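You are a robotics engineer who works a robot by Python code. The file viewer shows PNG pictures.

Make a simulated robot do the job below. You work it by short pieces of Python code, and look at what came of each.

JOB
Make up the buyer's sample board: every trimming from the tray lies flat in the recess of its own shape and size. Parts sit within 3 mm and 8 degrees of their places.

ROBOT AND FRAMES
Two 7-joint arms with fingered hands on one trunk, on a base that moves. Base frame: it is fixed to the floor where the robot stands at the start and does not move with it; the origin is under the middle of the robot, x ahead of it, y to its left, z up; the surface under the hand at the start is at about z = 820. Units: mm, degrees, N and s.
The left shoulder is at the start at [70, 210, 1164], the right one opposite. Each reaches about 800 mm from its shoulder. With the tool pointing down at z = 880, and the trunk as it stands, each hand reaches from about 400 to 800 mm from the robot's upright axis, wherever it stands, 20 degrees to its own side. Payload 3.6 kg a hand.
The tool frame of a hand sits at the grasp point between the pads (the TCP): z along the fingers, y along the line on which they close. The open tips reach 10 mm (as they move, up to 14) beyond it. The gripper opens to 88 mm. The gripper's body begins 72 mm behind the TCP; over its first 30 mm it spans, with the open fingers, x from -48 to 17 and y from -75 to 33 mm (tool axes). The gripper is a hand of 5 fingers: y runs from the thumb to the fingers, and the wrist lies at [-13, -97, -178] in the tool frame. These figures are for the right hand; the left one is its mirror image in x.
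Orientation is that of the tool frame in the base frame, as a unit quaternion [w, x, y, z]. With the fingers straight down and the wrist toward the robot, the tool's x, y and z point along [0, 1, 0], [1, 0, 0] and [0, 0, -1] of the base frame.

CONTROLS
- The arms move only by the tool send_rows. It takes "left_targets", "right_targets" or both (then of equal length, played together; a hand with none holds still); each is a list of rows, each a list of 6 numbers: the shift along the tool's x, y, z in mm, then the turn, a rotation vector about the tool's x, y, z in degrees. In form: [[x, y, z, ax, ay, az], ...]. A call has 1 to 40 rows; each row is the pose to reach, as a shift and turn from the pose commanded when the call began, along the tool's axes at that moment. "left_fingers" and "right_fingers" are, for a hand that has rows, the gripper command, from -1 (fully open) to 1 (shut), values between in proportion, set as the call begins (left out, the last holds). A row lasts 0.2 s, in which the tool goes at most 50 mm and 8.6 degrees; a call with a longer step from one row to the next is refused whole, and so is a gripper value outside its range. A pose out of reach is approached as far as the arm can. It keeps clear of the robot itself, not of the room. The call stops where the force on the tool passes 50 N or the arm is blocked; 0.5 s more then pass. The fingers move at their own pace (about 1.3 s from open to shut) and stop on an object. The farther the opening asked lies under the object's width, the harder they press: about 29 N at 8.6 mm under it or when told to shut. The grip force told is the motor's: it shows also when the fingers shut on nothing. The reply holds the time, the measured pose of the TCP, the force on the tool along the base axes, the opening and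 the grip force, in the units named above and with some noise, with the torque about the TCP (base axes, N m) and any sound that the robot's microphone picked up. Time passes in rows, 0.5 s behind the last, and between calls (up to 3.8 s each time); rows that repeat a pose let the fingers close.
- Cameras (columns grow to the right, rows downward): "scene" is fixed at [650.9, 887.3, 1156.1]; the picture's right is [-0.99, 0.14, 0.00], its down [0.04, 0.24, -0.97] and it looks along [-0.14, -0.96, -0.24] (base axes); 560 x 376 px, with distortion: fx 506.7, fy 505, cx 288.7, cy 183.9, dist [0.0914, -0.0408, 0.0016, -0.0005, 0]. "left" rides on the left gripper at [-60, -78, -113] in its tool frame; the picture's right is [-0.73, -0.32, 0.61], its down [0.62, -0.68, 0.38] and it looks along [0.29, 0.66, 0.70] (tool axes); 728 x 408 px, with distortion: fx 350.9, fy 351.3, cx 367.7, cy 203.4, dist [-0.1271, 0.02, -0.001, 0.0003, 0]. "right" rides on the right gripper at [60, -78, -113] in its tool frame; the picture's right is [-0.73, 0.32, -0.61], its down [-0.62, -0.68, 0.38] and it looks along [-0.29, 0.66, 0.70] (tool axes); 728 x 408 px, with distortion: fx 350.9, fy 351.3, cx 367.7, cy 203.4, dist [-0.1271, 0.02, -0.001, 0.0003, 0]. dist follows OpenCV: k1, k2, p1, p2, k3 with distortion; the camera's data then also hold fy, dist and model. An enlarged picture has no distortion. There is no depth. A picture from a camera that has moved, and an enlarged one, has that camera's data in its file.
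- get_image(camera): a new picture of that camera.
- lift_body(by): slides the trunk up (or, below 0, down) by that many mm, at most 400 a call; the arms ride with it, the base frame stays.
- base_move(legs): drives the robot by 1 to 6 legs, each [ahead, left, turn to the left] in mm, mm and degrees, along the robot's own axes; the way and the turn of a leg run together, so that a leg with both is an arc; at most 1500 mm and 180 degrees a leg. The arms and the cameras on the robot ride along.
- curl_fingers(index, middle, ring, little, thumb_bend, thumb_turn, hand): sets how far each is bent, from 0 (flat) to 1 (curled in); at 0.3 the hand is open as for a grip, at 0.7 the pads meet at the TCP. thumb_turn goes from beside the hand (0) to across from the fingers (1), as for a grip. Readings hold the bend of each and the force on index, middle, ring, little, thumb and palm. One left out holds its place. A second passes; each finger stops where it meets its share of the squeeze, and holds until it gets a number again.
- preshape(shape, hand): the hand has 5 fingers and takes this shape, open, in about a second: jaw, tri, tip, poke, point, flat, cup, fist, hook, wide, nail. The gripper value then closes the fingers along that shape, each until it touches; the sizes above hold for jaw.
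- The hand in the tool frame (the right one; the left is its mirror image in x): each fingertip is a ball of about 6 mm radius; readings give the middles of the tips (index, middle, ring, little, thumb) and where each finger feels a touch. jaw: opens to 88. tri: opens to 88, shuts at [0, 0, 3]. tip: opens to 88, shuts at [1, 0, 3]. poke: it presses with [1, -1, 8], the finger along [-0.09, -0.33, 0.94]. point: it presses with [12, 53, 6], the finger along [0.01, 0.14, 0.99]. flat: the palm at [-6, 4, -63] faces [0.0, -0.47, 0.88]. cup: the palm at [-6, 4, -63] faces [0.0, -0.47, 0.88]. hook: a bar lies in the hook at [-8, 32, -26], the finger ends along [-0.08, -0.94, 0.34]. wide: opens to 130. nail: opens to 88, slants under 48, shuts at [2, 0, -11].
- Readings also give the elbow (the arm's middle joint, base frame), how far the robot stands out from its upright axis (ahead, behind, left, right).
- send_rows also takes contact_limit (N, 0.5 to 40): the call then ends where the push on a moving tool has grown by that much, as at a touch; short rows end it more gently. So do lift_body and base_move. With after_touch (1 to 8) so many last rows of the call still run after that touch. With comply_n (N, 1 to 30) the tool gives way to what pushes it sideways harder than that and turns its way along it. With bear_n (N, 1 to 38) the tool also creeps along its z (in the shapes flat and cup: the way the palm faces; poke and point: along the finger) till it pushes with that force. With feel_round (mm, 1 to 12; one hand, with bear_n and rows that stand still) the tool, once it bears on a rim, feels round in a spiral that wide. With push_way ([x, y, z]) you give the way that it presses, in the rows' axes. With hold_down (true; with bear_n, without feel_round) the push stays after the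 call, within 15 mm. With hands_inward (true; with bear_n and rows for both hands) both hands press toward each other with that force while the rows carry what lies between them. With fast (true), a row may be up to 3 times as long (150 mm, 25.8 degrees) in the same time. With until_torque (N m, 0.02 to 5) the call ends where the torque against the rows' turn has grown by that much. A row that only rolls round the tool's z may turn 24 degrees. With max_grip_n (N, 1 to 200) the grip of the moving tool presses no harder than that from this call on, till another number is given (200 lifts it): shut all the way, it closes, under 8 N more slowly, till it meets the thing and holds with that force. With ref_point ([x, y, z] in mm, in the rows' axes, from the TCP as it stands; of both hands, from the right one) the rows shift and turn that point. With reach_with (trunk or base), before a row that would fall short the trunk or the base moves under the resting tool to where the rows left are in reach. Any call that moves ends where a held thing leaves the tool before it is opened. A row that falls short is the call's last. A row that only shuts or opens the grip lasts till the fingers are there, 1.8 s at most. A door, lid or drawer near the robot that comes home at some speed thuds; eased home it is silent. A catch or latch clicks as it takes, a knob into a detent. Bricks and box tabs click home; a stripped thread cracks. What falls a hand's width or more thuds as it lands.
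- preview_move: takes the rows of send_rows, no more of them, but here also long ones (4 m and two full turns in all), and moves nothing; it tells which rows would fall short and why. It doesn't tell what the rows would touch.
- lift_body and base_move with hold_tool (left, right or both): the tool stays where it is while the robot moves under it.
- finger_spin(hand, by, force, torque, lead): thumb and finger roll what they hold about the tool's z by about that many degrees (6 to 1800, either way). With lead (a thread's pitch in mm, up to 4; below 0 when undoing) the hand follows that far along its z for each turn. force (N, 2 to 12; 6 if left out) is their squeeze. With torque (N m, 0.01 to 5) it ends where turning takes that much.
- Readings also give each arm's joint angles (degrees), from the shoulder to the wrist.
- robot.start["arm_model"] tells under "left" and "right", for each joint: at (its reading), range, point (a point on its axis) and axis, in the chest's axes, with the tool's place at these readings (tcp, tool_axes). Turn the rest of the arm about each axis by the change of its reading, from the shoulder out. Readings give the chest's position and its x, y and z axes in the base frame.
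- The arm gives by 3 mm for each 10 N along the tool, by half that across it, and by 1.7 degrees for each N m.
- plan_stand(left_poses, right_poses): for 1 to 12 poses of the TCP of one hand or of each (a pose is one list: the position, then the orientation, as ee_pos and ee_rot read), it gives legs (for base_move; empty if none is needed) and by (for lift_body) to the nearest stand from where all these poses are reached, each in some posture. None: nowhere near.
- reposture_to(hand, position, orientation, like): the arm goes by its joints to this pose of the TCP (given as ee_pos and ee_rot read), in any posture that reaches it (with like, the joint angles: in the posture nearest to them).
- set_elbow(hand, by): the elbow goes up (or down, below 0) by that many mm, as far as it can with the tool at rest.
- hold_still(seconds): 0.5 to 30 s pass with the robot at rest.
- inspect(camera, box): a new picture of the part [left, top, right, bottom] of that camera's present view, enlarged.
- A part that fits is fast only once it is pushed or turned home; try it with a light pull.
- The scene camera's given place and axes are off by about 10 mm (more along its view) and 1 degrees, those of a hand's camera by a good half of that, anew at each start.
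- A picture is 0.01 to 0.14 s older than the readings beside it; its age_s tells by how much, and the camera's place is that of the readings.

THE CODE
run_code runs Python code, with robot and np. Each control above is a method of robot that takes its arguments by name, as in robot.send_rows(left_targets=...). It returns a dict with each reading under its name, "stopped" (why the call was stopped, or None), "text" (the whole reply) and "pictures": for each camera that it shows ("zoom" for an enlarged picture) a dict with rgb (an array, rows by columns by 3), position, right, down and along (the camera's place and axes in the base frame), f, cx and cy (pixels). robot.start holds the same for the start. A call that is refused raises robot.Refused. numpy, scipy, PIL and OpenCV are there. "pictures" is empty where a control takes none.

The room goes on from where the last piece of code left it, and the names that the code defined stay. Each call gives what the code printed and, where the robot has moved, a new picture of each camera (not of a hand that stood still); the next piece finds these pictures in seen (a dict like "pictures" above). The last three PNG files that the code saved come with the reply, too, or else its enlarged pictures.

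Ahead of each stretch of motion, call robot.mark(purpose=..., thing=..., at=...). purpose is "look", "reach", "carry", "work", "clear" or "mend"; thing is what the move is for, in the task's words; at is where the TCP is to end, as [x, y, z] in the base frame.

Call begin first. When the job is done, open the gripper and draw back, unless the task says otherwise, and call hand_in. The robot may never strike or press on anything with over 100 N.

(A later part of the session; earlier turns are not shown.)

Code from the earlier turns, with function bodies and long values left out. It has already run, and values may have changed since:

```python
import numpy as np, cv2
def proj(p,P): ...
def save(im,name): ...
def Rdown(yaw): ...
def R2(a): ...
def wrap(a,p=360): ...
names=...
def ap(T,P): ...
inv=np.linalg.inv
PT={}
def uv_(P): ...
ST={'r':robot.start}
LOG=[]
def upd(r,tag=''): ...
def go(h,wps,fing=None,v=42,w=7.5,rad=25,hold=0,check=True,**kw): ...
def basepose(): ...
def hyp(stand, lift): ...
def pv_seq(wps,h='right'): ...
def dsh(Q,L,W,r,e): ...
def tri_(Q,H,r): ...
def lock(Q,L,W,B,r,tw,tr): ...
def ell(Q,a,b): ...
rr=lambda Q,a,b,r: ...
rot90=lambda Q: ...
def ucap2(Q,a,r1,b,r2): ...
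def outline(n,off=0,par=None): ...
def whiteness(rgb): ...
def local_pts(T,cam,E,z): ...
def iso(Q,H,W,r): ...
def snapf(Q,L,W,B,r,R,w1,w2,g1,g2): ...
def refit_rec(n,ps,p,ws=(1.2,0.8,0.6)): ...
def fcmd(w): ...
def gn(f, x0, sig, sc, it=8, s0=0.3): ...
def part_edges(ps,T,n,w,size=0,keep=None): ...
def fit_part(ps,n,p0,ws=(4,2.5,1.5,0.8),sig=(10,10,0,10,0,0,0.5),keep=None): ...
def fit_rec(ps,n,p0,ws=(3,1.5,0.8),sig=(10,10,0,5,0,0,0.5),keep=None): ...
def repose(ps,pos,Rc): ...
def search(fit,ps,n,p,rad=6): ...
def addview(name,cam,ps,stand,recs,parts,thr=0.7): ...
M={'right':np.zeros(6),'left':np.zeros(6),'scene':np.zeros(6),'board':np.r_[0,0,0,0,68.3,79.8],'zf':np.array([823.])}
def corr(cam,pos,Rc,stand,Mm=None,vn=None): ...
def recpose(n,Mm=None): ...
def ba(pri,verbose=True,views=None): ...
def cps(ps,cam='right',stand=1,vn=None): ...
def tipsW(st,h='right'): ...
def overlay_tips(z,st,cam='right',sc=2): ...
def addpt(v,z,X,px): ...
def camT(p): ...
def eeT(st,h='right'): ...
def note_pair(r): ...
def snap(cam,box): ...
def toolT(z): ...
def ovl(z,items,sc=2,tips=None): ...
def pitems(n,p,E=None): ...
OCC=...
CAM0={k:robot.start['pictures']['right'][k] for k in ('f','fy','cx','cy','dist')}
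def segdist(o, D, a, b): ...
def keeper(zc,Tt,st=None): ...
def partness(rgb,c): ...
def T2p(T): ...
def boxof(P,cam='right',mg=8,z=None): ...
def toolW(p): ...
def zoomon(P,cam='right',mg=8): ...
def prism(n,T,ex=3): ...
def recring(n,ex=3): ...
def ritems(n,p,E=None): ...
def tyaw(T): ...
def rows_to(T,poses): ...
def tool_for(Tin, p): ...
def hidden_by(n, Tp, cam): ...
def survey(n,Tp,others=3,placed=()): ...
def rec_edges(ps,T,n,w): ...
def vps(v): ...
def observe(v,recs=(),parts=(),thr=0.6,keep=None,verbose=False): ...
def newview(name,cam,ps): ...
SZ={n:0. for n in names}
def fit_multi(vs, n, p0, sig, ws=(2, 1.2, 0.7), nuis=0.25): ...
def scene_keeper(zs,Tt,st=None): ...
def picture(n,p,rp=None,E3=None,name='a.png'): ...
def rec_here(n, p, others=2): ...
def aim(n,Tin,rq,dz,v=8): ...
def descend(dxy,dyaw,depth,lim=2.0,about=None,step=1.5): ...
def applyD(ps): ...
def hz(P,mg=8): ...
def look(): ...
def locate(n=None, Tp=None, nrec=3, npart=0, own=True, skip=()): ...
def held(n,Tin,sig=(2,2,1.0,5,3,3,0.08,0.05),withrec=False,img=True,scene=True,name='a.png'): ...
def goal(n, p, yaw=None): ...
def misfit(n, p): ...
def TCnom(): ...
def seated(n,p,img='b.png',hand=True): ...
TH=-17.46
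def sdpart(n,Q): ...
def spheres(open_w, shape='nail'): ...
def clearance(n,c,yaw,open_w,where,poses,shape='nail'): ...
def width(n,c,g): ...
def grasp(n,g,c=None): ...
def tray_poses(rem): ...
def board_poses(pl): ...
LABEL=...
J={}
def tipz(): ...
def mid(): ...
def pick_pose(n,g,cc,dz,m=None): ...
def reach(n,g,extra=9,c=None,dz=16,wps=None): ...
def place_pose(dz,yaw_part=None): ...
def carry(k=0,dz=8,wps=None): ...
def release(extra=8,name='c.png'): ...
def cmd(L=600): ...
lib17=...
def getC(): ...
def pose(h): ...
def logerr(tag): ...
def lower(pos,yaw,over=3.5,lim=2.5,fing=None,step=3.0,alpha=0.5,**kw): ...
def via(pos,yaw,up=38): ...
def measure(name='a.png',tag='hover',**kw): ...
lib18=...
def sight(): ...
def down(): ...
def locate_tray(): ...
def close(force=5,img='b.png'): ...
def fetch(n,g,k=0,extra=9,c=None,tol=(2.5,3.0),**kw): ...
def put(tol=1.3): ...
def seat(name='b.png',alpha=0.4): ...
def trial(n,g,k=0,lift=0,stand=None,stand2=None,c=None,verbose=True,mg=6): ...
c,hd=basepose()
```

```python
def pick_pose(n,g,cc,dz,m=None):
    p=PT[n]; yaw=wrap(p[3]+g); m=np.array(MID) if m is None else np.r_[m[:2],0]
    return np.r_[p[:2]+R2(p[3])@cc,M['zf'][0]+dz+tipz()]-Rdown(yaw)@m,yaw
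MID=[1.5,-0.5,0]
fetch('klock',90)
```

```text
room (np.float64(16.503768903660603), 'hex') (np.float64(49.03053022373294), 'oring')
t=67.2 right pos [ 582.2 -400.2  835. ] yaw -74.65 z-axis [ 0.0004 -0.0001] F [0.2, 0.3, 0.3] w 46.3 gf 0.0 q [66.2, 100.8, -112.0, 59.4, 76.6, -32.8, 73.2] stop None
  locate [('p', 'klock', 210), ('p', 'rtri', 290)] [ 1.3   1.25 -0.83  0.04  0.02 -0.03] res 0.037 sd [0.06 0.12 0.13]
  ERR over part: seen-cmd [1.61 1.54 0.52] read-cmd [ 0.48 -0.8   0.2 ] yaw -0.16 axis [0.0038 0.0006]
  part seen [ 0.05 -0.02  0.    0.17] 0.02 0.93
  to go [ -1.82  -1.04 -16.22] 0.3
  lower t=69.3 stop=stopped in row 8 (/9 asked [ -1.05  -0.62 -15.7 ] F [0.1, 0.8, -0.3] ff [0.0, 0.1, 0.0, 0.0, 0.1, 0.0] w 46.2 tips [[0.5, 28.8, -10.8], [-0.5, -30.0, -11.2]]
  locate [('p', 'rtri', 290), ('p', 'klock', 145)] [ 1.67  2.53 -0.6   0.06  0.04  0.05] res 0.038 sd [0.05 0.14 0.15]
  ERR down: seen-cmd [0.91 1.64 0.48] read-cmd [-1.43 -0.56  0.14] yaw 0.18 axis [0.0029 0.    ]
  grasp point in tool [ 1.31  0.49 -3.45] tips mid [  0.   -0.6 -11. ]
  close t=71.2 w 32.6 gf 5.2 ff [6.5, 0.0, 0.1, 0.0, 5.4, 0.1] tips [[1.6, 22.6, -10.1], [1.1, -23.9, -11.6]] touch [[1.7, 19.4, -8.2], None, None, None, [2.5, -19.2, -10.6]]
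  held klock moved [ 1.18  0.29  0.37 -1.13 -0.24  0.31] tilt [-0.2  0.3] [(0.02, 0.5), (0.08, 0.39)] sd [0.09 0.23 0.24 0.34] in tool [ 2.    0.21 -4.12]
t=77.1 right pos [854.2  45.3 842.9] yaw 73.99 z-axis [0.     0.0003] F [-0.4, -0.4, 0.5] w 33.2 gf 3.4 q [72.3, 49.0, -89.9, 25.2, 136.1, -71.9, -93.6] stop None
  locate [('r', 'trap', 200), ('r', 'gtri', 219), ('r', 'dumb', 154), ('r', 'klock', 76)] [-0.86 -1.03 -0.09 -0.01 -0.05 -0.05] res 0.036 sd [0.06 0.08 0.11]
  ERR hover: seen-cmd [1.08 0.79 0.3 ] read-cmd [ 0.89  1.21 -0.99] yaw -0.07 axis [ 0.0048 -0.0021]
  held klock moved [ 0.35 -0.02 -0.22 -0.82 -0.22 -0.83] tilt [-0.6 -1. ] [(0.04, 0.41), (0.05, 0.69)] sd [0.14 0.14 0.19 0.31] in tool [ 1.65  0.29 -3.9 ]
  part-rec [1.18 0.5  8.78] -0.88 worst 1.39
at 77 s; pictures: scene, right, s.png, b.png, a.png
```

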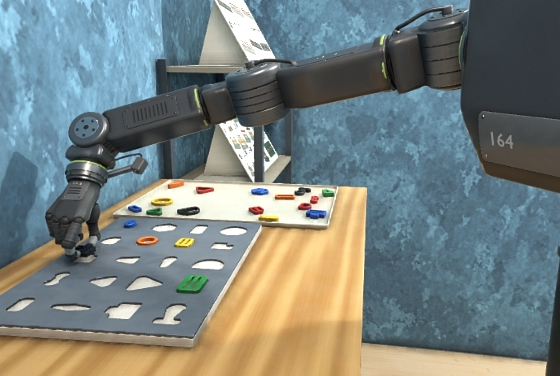

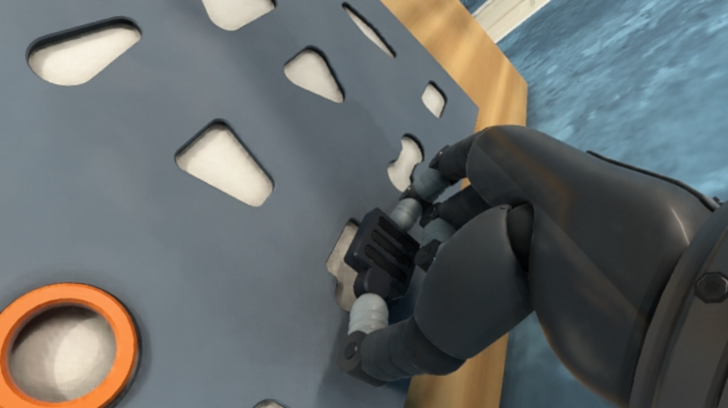

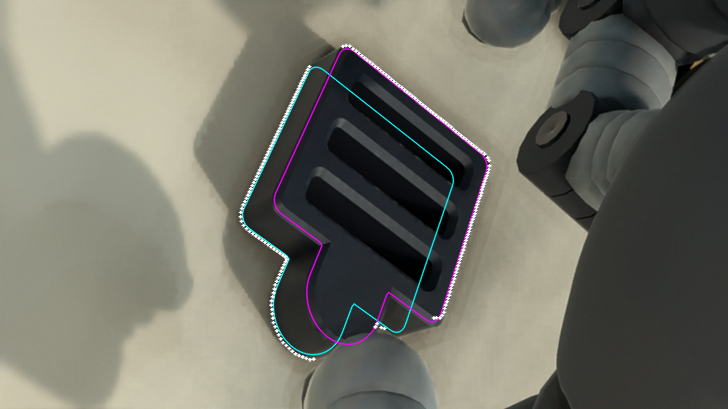

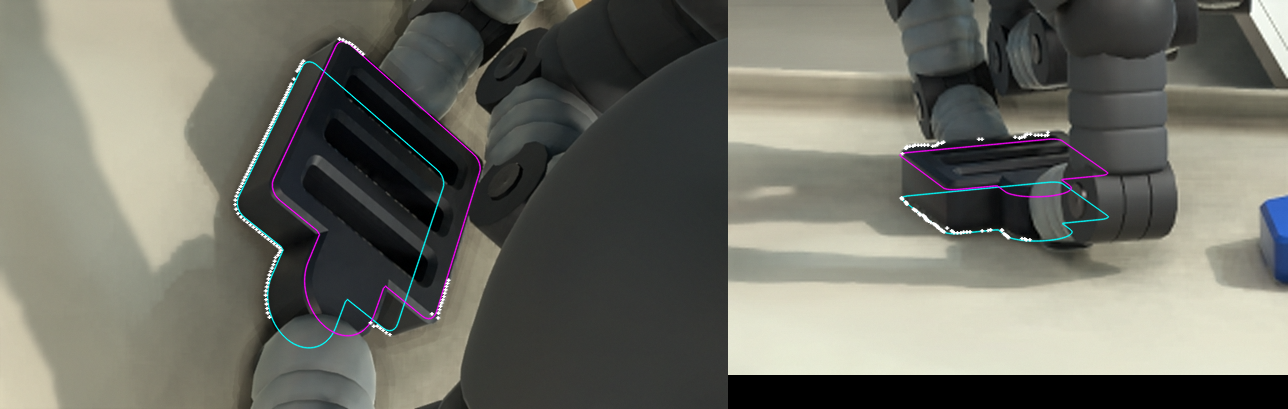

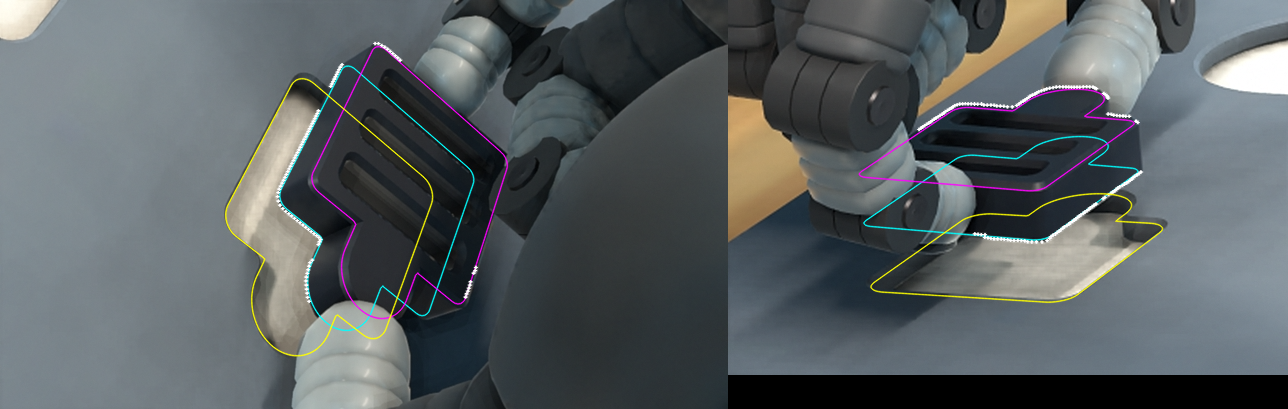

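```python
put()
```

```text
lower t=79.3 stop=stopped in row 8 (/8 asked [-0.74 -0.49 -8.49] F [0.2, -0.2, -0.3] ff [4.0, 0.1, 0.0, 0.1, 3.5, 0.1] w 33.7 tips [[1.1, 23.1, -11.3], [-0.2, -23.8, -12.5]]
  locate [('r', 'trap', 200), ('r', 'gtri', 220), ('r', 'dumb', 107), ('r', 'klock', 0)] [-0.99 -1.58  0.57 -0.03 -0.01 -0.01] res 0.029 sd [0.07 0.1  0.14]
  ERR seat: seen-cmd [-0.08 -0.24  1.44] read-cmd [ 0.31  0.2  -1.04] yaw 0.03 axis [-0.0046  0.0012]
  held klock moved [ 0.12  0.17  0.17 -0.01 -0.09  0.18] tilt [-0.7 -0.2] [(0.02, 0.39), (0.03, 0.4)] sd [0.15 0.15 0.2  0.34] in tool [ 1.58  0.48 -4.07]
  part-rec [-0.86 -0.9   0.06] 0.11 worst 1.25
  open t=80.9 w 45.1 F [1.3, -0.1, 2.2] []
  locate [('r', 'trap', 200), ('r', 'gtri', 219), ('r', 'dumb', 106), ('r', 'klock', 0)] [-0.85 -1.28  0.74 -0.01 -0.03  0.04] res 0.029 sd [0.07 0.1  0.14]
  SEATED? klock part-rec [-0.35  0.07 -3.26] -0.66 tilt [-1.  -0.2] [(0.02, 0.07), (0.05, 0.12)] sd [0.4  0.34 0.22 1.13 1.89 1.09]
  -> seated 5
at 81 s; pictures: scene, right, b.png, c.png
```

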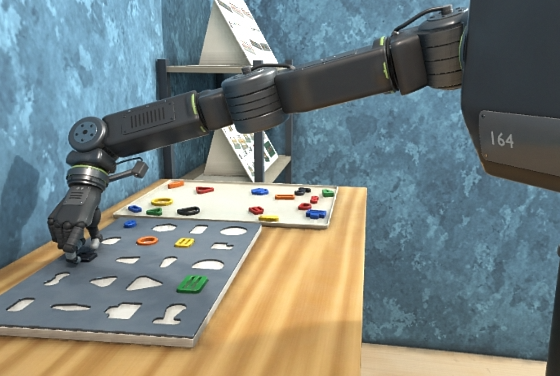

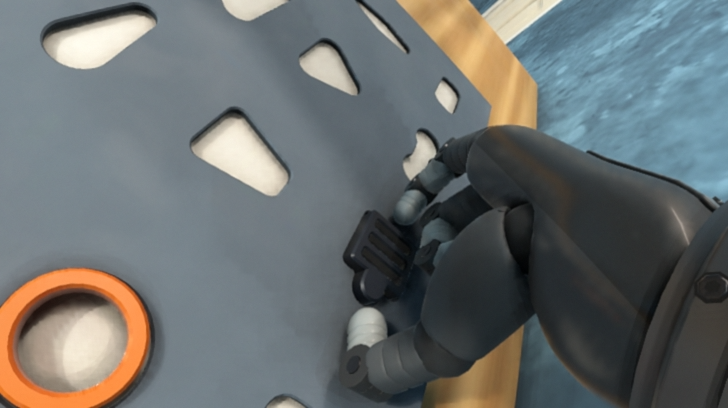

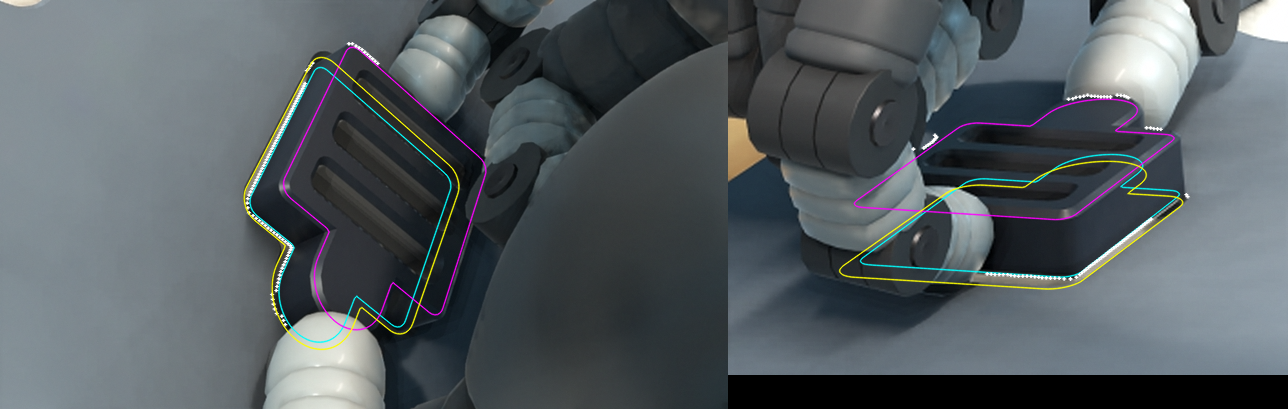

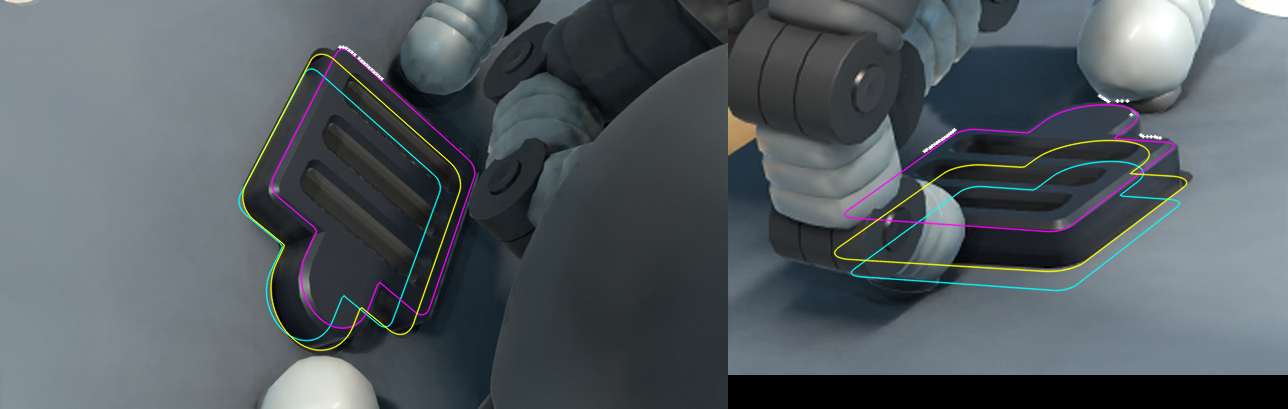

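```python
exec(lib17[lib17.index('def lower'):lib17.index('def via')].replace('alpha=0.5','alpha=0.3').replace('pos[:2]-alpha*e[:2]','pos[:2]-alpha*e[:2]-[0.15,0.35]'))
def seat(name='b.png',alpha=0.3):
    pos,yaw=place_pose(0); lower(pos,yaw,over=4.5,lim=2.2,step=2,alpha=alpha); return measure(name,'seat')
def down():
    n=J['n']; pos,yaw=pick_pose(n,J['g'],J['cc'],0)
    C=getC(); Tt=ST['T']; e=Tt[:3,3]-C[:3,3]; p0=C[:3,3]; y0=tyaw(C); yaw=y0+wrap(yaw-tyaw(Tt)); xy=pos[:2]-0.4*e[:2]-[0.3,0.8]
    poses=[(np.r_[p0[:2]+u*(xy-p0[:2]),p0[2]],Rdown(y0+u*(yaw-y0))) for u in (0.7,1,1,1,1,1)]
    a={} if J['set'] or abs(ST['r']['right_grip_width']-J['open'])<2 else dict(right_fingers=fcmd(J['open']))
    r=upd(robot.send_rows(right_targets=rows_to(C,poses),bear_n=3,**a),'down'); look()
    print(f"  down t={r['time_s']} stop={r['stopped']} F {r['right_contact_force']} ff {r['right_finger forces']} w {r['right_grip_width']} tips {np.array(r['right_fingertips'])[[0,4]].tolist()} {r.get('right_touch')}")
    Tt=locate_tray(); logerr('down'); g=ap(inv(Tt),np.r_[PT[n][:2]+R2(PT[n][3])@J['cc'],M['zf'][0]])
    print('  grasp point in tool',g.round(2),'tips mid',mid().round(1)); return g
exec(lib18[lib18.index('def close'):lib18.index('def fetch')].replace('bear_n=2','bear_n=3'))
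fetch('block',0)
```

```text
room (np.float64(14.028519206215371), 'rim') (np.float64(48.841014675458766), 'gglide')
t=85.0 right pos [ 431.1 -148.   835.9] yaw 65.13 z-axis [-0.0001 -0.0003] F [0.1, 0.2, 0.4] w 45.4 gf 0.1 q [75.4, 130.5, -117.9, 97.2, 141.6, -57.3, -113.9] stop None
  locate [('p', 'block', 227)] [ 0.09 -1.5   0.09 -0.02 -0.01  0.  ] res 0.037 sd [0.2  0.12 0.26]
  ERR over part: seen-cmd [ 1.37 -1.07 -0.86] read-cmd [-0.31 -1.1  -1.63] yaw 0.29 axis [-0.005  -0.0013]
  part seen [-0.02  0.    0.    0.03] 0.06 0.83
  to go [ -1.49   0.99 -15.78] -0.29
  down t=86.6 stop=None F [0.1, -0.4, 0.3] ff [0.1, 0.0, 0.0, 0.0, 0.0, 0.0] w 45.4 tips [[0.9, 28.0, -11.5], [0.1, -30.2, -10.3]] None
  locate [('p', 'block', 232)] [-0.95  0.33 -0.51 -0.02 -0.01  0.  ] res 0.035 sd [0.2  0.12 0.25]
  ERR down: seen-cmd [2.24 0.08 1.  ] read-cmd [ 2.35 -0.01  0.68] yaw 0.08 axis [-0.0047 -0.001 ]
  grasp point in tool [3.05 0.79 6.93] tips mid [  0.5  -1.1 -10.9]
STOP: off [ 2.55067633  1.88524736 17.83114187]
at 87 s; pictures: scene, right, s.png
```

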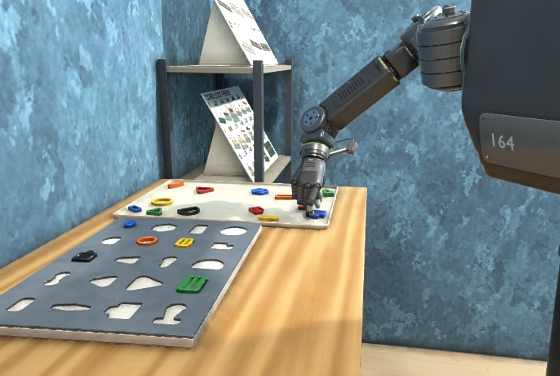

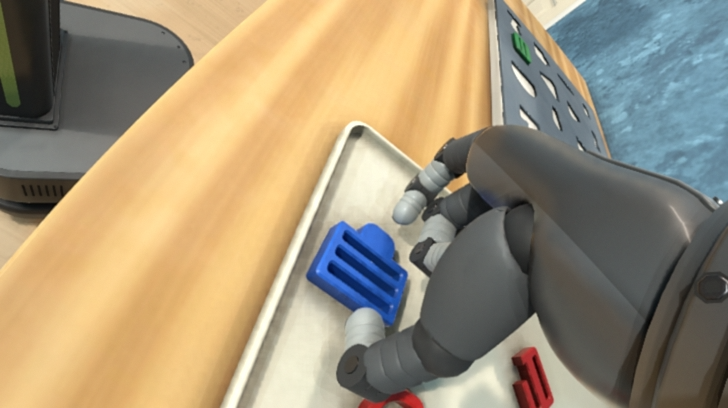

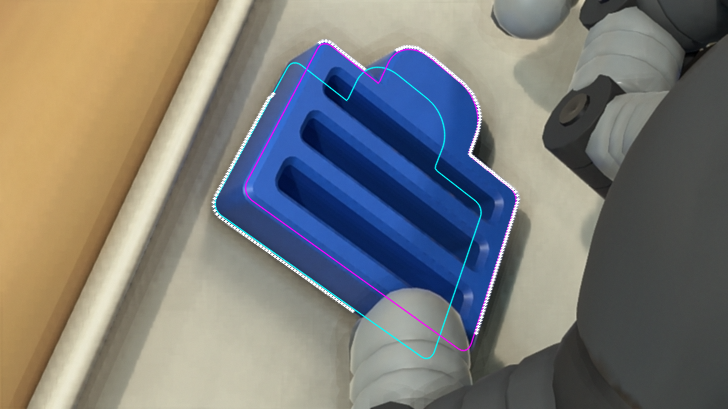

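```python
zb=robot.inspect(camera='right',box=[0,0,260,240])['pictures']['zoom']; BASEPIC=(zb,dict(ST['r']),ST['cam'])
save(cv2.resize(zb['rgb'],None,fx=2,fy=2,interpolation=cv2.INTER_CUBIC),'base.png')
def lower(pos,yaw,over=3.5,lim=2.5,fing=None,step=3.0,alpha=0.3,bias=(0.15,0.35),press=0,**kw):
    C=getC(); Tt=ST['T']; e=Tt[:3,3]-C[:3,3]; p0=C[:3,3]; y0=tyaw(C); yaw=y0+wrap(yaw-tyaw(Tt)); pos=np.r_[pos[:2]-alpha*e[:2]-bias,pos[2]]; zs=[]; z=p0[2]
    while z>pos[2]-over: z-=step if z>pos[2]+4.5 else 1.5; zs.append(z)
    if press: zs.append(z-press); kw['after_touch']=1
    poses=[]
    for k,z in enumerate(zs):
        u=min(1,(k+1)/2); poses.append((np.r_[p0[:2]+u*(pos[:2]-p0[:2]),z],Rdown(y0+u*(yaw-y0))))
    a={} if fing is None else dict(right_fingers=fing)
    r=upd(robot.send_rows(right_targets=rows_to(C,poses),contact_limit=lim,**a,**kw),'lower'); T2=look()
    print(f"  lower t={r['time_s']} stop={str(r['stopped'])[:18]}/{len(zs)} asked {(pos-p0).round(2)} F {r['right_contact_force']} ff {r['right_finger forces']} w {r['right_grip_width']} tips {np.array(r['right_fingertips'])[[0,4]].tolist()}")
    return T2
def down(alpha=0.4):
    n=J['n']; pos,yaw=pick_pose(n,J['g'],J['cc'],0)
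    lower(pos,yaw,fing=None if J['set'] or abs(ST['r']['right_grip_width']-J['open'])<2 else fcmd(J['open']),alpha=alpha,bias=(0.3,0.7),press=1.0)
    Tt=locate_tray(); logerr('down'); g=ap(inv(Tt),np.r_[PT[n][:2]+R2(PT[n][3])@J['cc'],M['zf'][0]])
    print('  grasp point in tool',g.round(2),'tips mid',mid().round(1)); return g
gp=down(0.7); d=gp-mid()
if abs(d[0])<2.5 and abs(d[1])<3 and abs(gp[2]-tipz())<1.8: p=close()
```

```text
lower t=88.9 stop=None/8 asked [ -0.52   1.15 -10.62] F [-0.2, -0.6, 1.6] ff [0.1, 0.1, 0.0, 0.1, 0.7, 0.0] w 44.3 tips [[0.9, 28.0, -11.5], [-0.2, -29.0, -11.5]]
  locate [('p', 'block', 122)] [-0.36  0.46 -0.89 -0.01 -0.    0.  ] res 0.013 sd [0.29 0.21 0.46]
  ERR down: seen-cmd [ 1.02 -0.14  0.88] read-cmd [-0.29  0.48  1.39] yaw -0.22 axis [-0.0024 -0.0021]
  grasp point in tool [ 1.14  0.57 -4.41] tips mid [  0.4  -0.5 -11.5]
  close t=90.6 w 33.6 gf 4.9 ff [7.8, 0.0, 0.1, 0.1, 5.5, 0.1] tips [[1.4, 22.3, -11.3], [1.9, -24.0, -12.3]] touch [[2.2, 18.9, -9.0], None, None, None, [0.9, -19.8, -10.9]]
  held block moved [-1.04  0.54  0.67 -0.08 -0.38  0.3 ] tilt [-0.4  0.3] [(0.02, 0.35), (0.05, 0.52)] sd [0.15 0.12 0.18 0.32] in tool [ 1.86 -0.54 -5.29]
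at 91 s; pictures: scene, right, base.png, b.png
```

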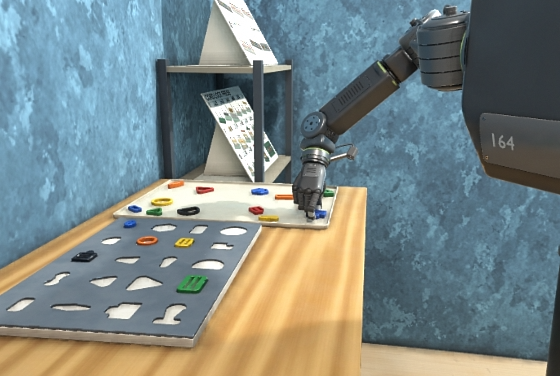

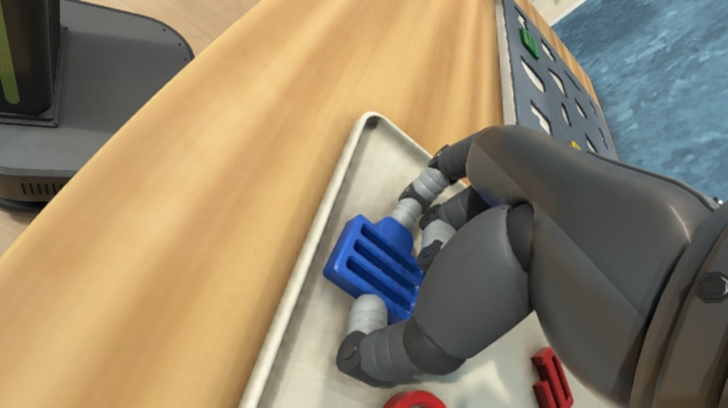

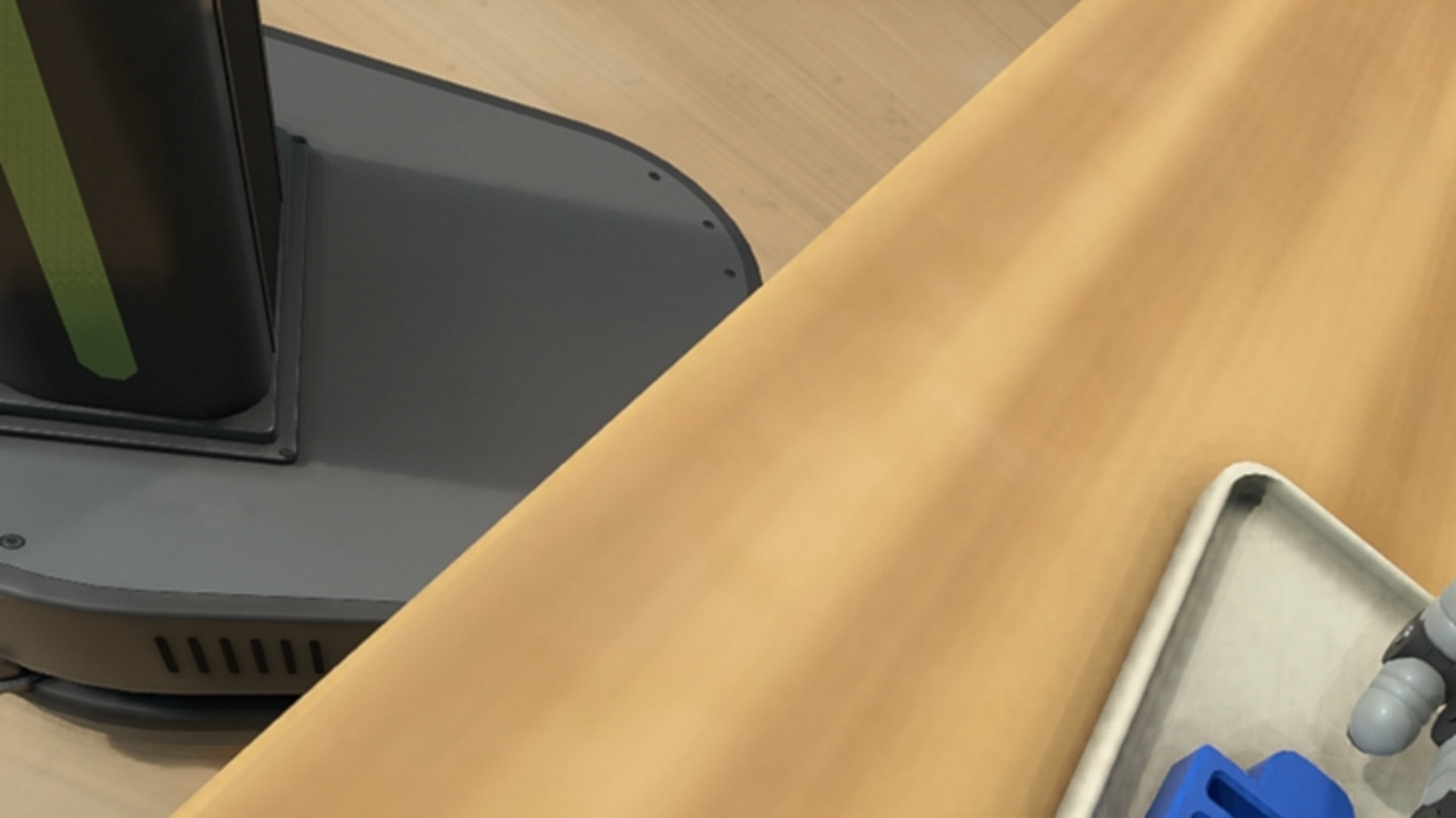

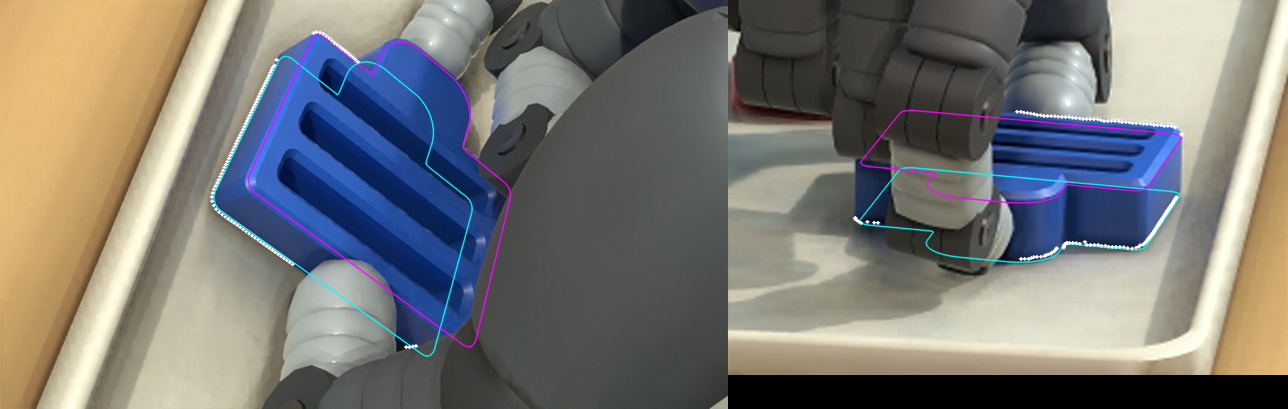

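```python
print(LOG[-2][1]['text'].split('\n')[-1])
carry(0); put()
```

```text
chest axes: [[0.9559, 0.2937, -0.0001], [-0.2937, 0.9559, 0.0001], [0.0001, -0.0001, 1.0]]
t=95.6 right pos [770.7 237.5 840.9] yaw -17.67 z-axis [0. 0.] F [-0.6, 0.2, 0.1] w 33.3 gf 5.2 q [77.1, 52.3, -99.7, 103.7, 38.8, -75.6, 99.8] stop None
  locate [('r', 'toggle', 145), ('r', 'bloop', 192), ('r', 'block', 98)] [-0.49 -0.61 -0.06 -0.04  0.04 -0.02] res 0.016 sd [0.11 0.12 0.21]
  ERR hover: seen-cmd [1.9  0.19 2.11] read-cmd [ 0.96 -0.5   0.52] yaw -0.08 axis [-0.0025  0.0012]
  held block moved [ 0.34 -0.21 -0.84  0.24  0.56  0.1 ] tilt [-0.   0.6] [(0.03, 0.36), (0.03, 0.78)] sd [0.16 0.2  0.3  0.24] in tool [ 1.76 -0.15 -4.45]
  part-rec [2.06 0.09 9.14] 0.13 worst 2.06
  lower t=97.6 stop=stopped in row 8 (/8 asked [-0.87 -0.31 -7.03] F [0.0, -0.1, 0.2] ff [5.0, 0.1, 0.0, 0.1, 4.8, 0.0] w 33.4 tips [[1.4, 22.3, -11.3], [1.9, -24.0, -12.3]]
  locate [('r', 'toggle', 140), ('r', 'bloop', 190), ('r', 'block', 58)] [ 0.04  0.85  0.11 -0.06 -0.   -0.05] res 0.017 sd [0.24 0.18 0.26]
  ERR seat: seen-cmd [0.27 0.7  1.62] read-cmd [-0.23 -0.02  0.32] yaw 0.04 axis [-0.0021  0.0011]
  held block moved [ 0.07 -0.11  0.    0.06  0.12 -0.27] tilt [0.1 0.3] [(0.02, 0.36), (0.02, 0.79)] sd [0.16 0.2  0.31 0.25] in tool [ 1.68 -0.05 -4.46]
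  part-rec [-0.41 -0.08  0.66] 0.21 worst 0.43
  open t=99.2 w 46.2 F [-0.4, -1.4, 3.1] []
  locate [('r', 'toggle', 133), ('r', 'bloop', 190), ('r', 'block', 2)] [ 1.14 -0.13  0.52  0.   -0.01 -0.08] res 0.017 sd [0.27 0.22 0.28]
  SEATED? block part-rec [ 0.14 -0.09 -3.12] -0.2 tilt [-0.2 -0. ] [(0.04, 0.28), (0.02, 0.45)] sd [0.19 0.27 0.28 0.48 0.58 0.29]
  -> seated 6
at 99 s; pictures: scene, right, a.png, b.png, c.png
```

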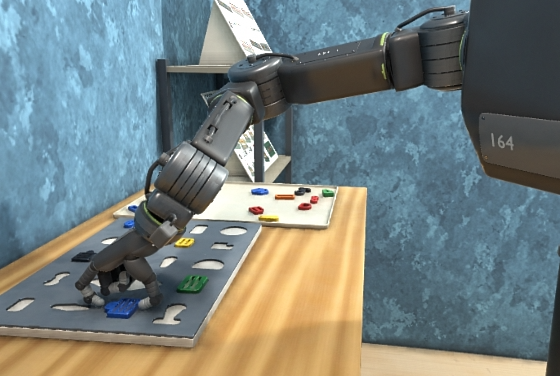

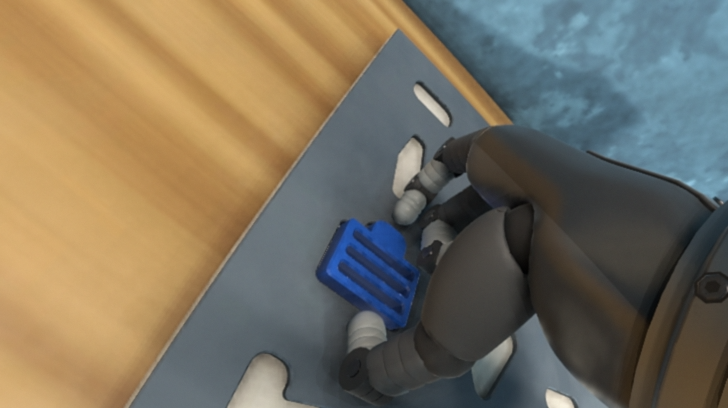

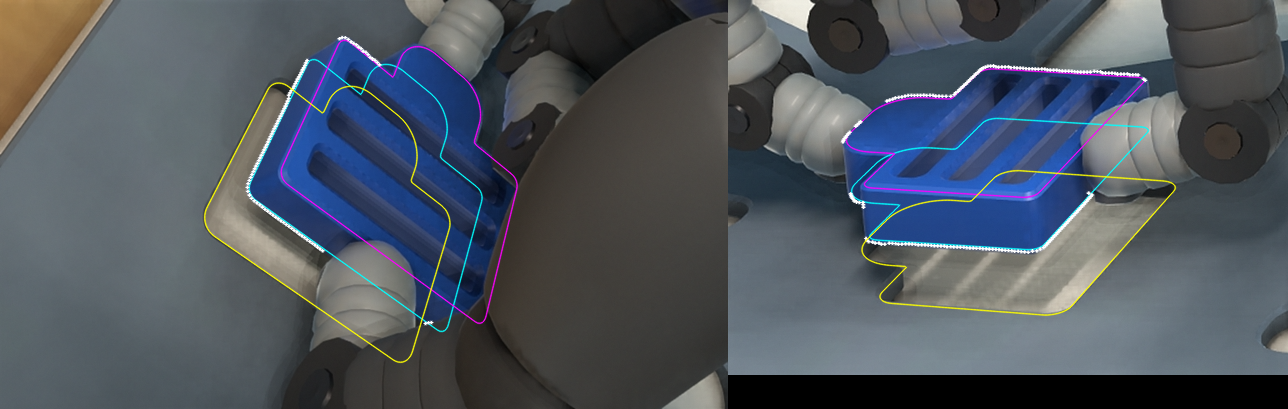

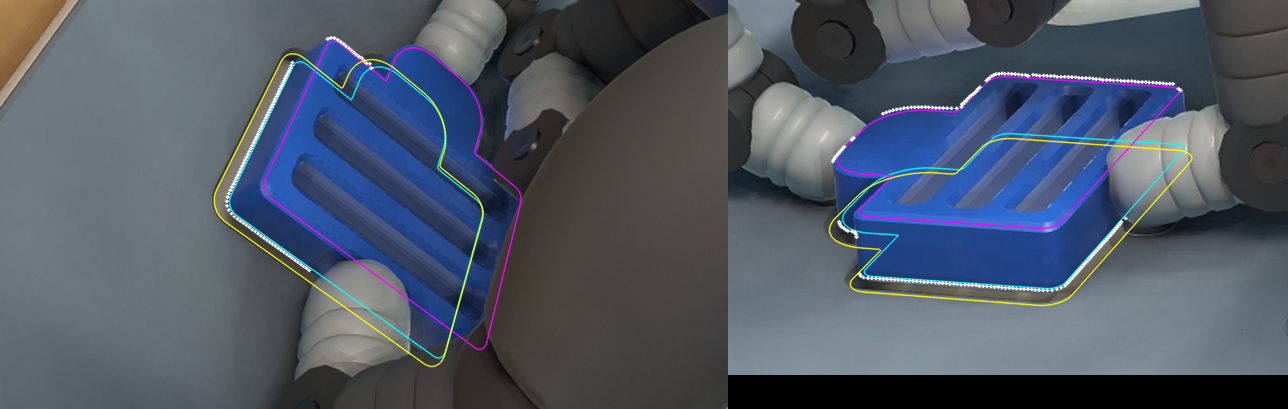

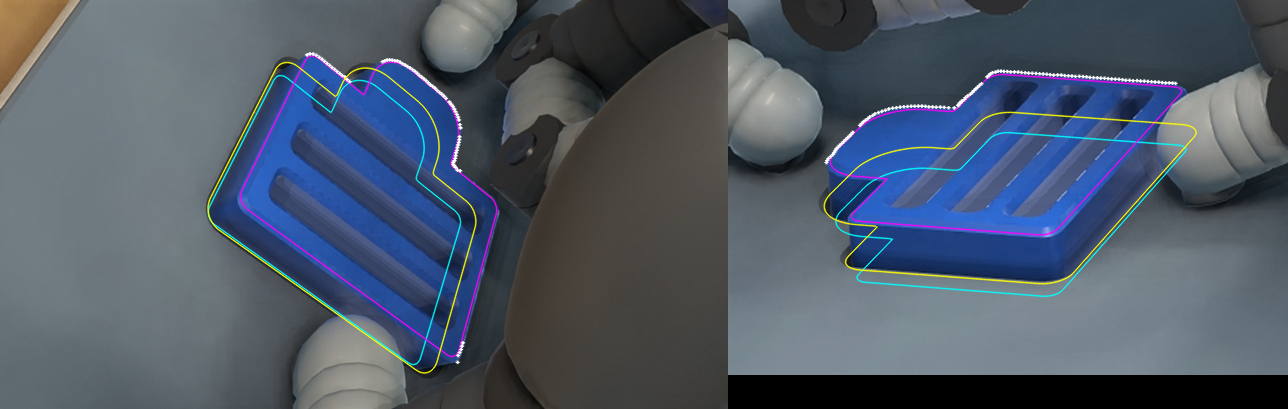

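```python
n='ghook'; w,cc=grasp(n,0,np.array([0,1.5])); pos,yaw=pick_pose(n,0,cc,0); pos[2]=876
robot.mark(purpose='reach',thing=LABEL[n]+' on the tray',at=[round(pos[0]),round(pos[1]),833])
go('right',via(pos,yaw)[:1]+[(pos,yaw)],rad=30)
r=upd(robot.preshape(shape='tip',hand='right'),'preshape'); print(r['right_fingertips'],r['right_grip_width'])
SHAPE='tip'; MID=[0.5,-0.3,0]
def tipz(): return -4.7 if SHAPE=='nail' else 8.8
J.clear(); J.update(n=n,g=0,w=w,cc=cc,open=w+9,set=True)
pos,yaw=pick_pose(n,0,cc,16)
go('right',[(pos,yaw)],fing=fcmd(w+9),v=14,hold=1); print(ST['r']['right_fingertips'])
look(); zb=cps([robot.inspect(camera='scene',box=[225,170,290,220])['pictures']['zoom']],'scene')[0]
save(overlay_tips(robot.inspect(camera='scene',box=[225,170,290,220])['pictures']['zoom'],ST['r'],'scene'),'b.png')
save(overlay_tips(robot.inspect(camera='right',box=[280,180,460,400])['pictures']['zoom'],ST['r']),'a.png')
```

```text
t=103.2 right pos [ 549.8 -200.   876.1] yaw -70.83 z-axis [0. 0.] F [-0.2, -1.0, 0.2] w 43.8 gf 0.1 q [77.4, 121.4, -106.0, 117.6, 42.2, -65.8, 102.9] stop None
[[-0.6, 47.1, 3.4], [-7.1, -4.0, -40.1], [-20.6, -6.1, -46.3], [-29.3, -6.8, -52.3], [1.8, -48.8, 0.9]] 78.7
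t=105.5 right pos [ 551.3 -199.6  849. ] yaw -70.83 z-axis [0. 0.] F [0.7, 0.0, -0.1] w 39.3 gf 0.0 q [77.3, 118.8, -110.7, 115.5, 39.0, -63.1, 107.1] stop None
[[-0.1, 26.0, 4.1], [-6.4, -2.9, -40.1], [-20.6, -6.1, -46.3], [-29.3, -6.8, -52.3], [-0.2, -25.5, 2.7]]
at 105 s; pictures: scene, right, b.png, a.png
```

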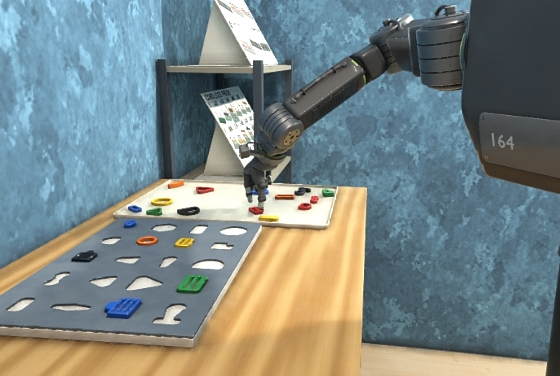

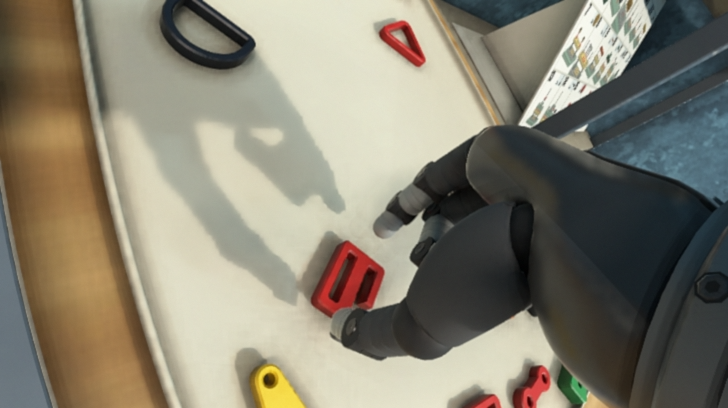

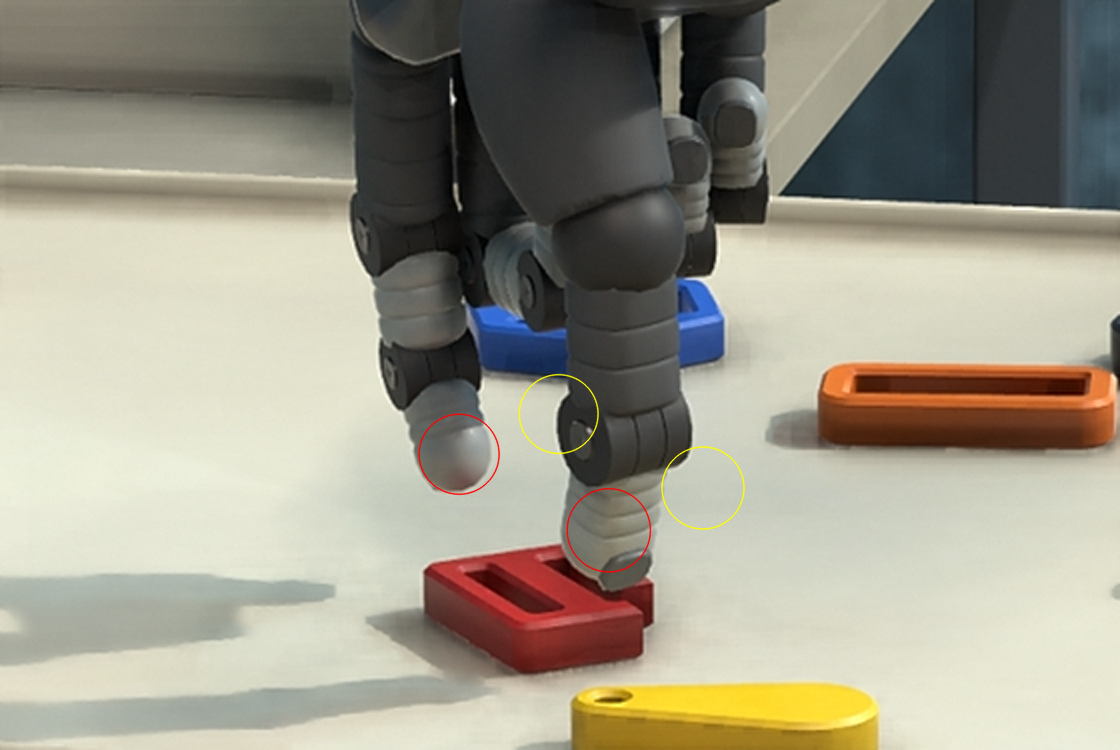

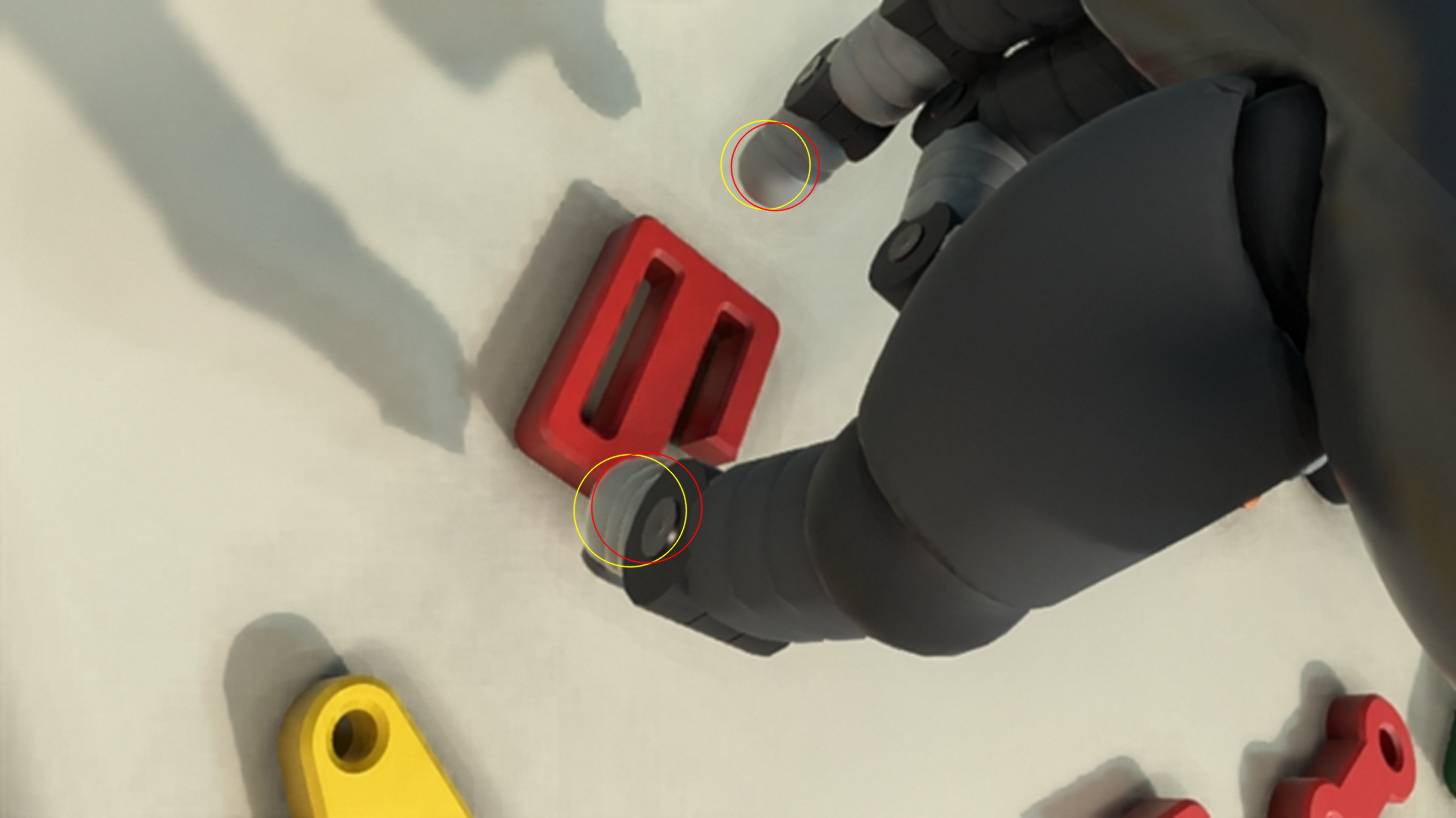

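```python
lib19=r'''
def fcmd(w): return float(np.clip(1-2*w/(88 if SHAPE=='nail' else 78.7),-1,1))
OCCT=np.array([(452,150),(436,196),(406,242),(405,268),(401,290),(398,310),(400,420),(760,420),(760,100),(480,110)],float)
def fcaps(st):
    tp=np.array(st['right_fingertips']); I,Th=tp[0],tp[4]
    if SHAPE=='nail': return [(Th,Th+[0,-22,-6],8.3),(Th+[0,-22,-6],Th+[0,-19,-45],10.5),(I,I+[0,16,-6],7.8),(I+[0,16,-6],I+[0,26,-26],9)]
    a=Th+[0,-11,-17]; b=np.array([0,-41+(Th[1]+25.5)*0.35,-46.]); c=I+[0,9,-13]
    return [(Th,a,8.2),(a,b,10),(I,c,7.6),(c,c+[0,8,-22],8.5)]
def keeper(zc,Tt,st=None):
    st=ST['r'] if st is None else st; caps=fcaps(st); occ=(OCC if SHAPE=='nail' else OCCT).astype(np.float32)
    full={**CAM0,'position':zc['position'],'right':zc['right'],'down':zc['down'],'along':zc['along']}
    def keep(P):
        uv=proj(full,P); ok=np.array([cv2.pointPolygonTest(occ,(float(a),float(b)),False)<0 for a,b in uv])
        D=P-zc['position']; D=D/np.linalg.norm(D,axis=1)[:,None]
        for a,b,r in caps: ok&=segdist(zc['position'],D,ap(Tt,a),ap(Tt,b))>r
        return ok
    return keep
def scene_keeper(zs,Tt,st=None):
    st=ST['r'] if st is None else st; caps=fcaps(st)+[(np.array([-8,25,-27.]),np.array([-8,0,-30.]),9)]; o=zs['position']
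    def keep(P):
        D=P-o; L=np.linalg.norm(D,axis=1); D=D/L[:,None]; ok=np.ones(len(P),bool)
        for a,b,r in caps:
            t=np.linspace(0,1,12); Q=ap(Tt,a+(b-a)*t[:,None])-o
            d=np.linalg.norm(np.cross(D[:,None],Q[None]),axis=-1); al=D@Q.T
            ok&=~((d<r-0.4)&(al<L[:,None]+4)).any(1)
        return ok
    return keep
'''
exec(lib19)
def tipz(): return -4.7 if SHAPE=='nail' else 9.3
MID=[0.3,0,0]; J['set']=False
sight(); gp=down(); d=gp-mid(); print(ST['r'].get('right_touch'))
if abs(d[0])<2.5 and abs(d[1])<3 and abs(gp[2]-tipz())<1.8: p=close()
```

```text
locate [('p', 'ghook', 184), ('p', 'rtri', 290), ('p', 'blackD', 203)] [ 1.99  1.06 -0.67 -0.09 -0.07  0.01] res 0.061 sd [0.09 0.15 0.19]
  ERR over part: seen-cmd [2.34 1.46 0.28] read-cmd [ 1.28 -0.03  0.58] yaw 0.06 axis [-0.001   0.0015]
  part seen [ 0.02 -0.02  0.   -0.19] 0.04 0.79
  to go [ -2.45  -0.84 -16.  ] -0.25
  lower t=108.3 stop=None/10 asked [ -1.35  -0.66 -15.72] F [0.0, -0.4, 0.8] ff [1.0, 0.1, 0.0, 0.0, 0.0, 0.0] w 50.0 tips [[0.5, 31.7, 4.3], [0.9, -30.5, 3.6]]
  locate [('p', 'ghook', 230), ('p', 'rtri', 290), ('p', 'blackD', 156)] [ 0.37  1.59 -0.08  0.18  0.   -0.04] res 0.071 sd [0.07 0.13 0.16]
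  ERR down: seen-cmd [2.6  2.2  0.21] read-cmd [ 1.33 -0.15  0.14] yaw 0.30 axis [0.0009 0.0032]
  grasp point in tool [-0.96  0.66 10.37] tips mid [0.7 0.6 4. ]
[[2.8, 34.7, 9.7], None, None, None, None]
  close t=110.3 w 30.1 gf 5.1 ff [8.5, 0.1, 0.1, 0.1, 4.7, 0.0] tips [[-0.6, 23.7, 4.9], [0.0, -21.8, 3.6]] touch [[0.9, 20.8, 6.7], None, None, None, [0.1, -16.7, 2.7]]
  held ghook moved [ 0.2  -1.45  0.71 -0.42  0.15 -0.15] tilt [ 0.2 -0.2] [(0.05, 0.67), (0.07, 0.55)] sd [0.08 0.21 0.24 0.25] in tool [-2.65  1.88 11.18]
at 110 s; pictures: scene, right, s.png, b.png
```

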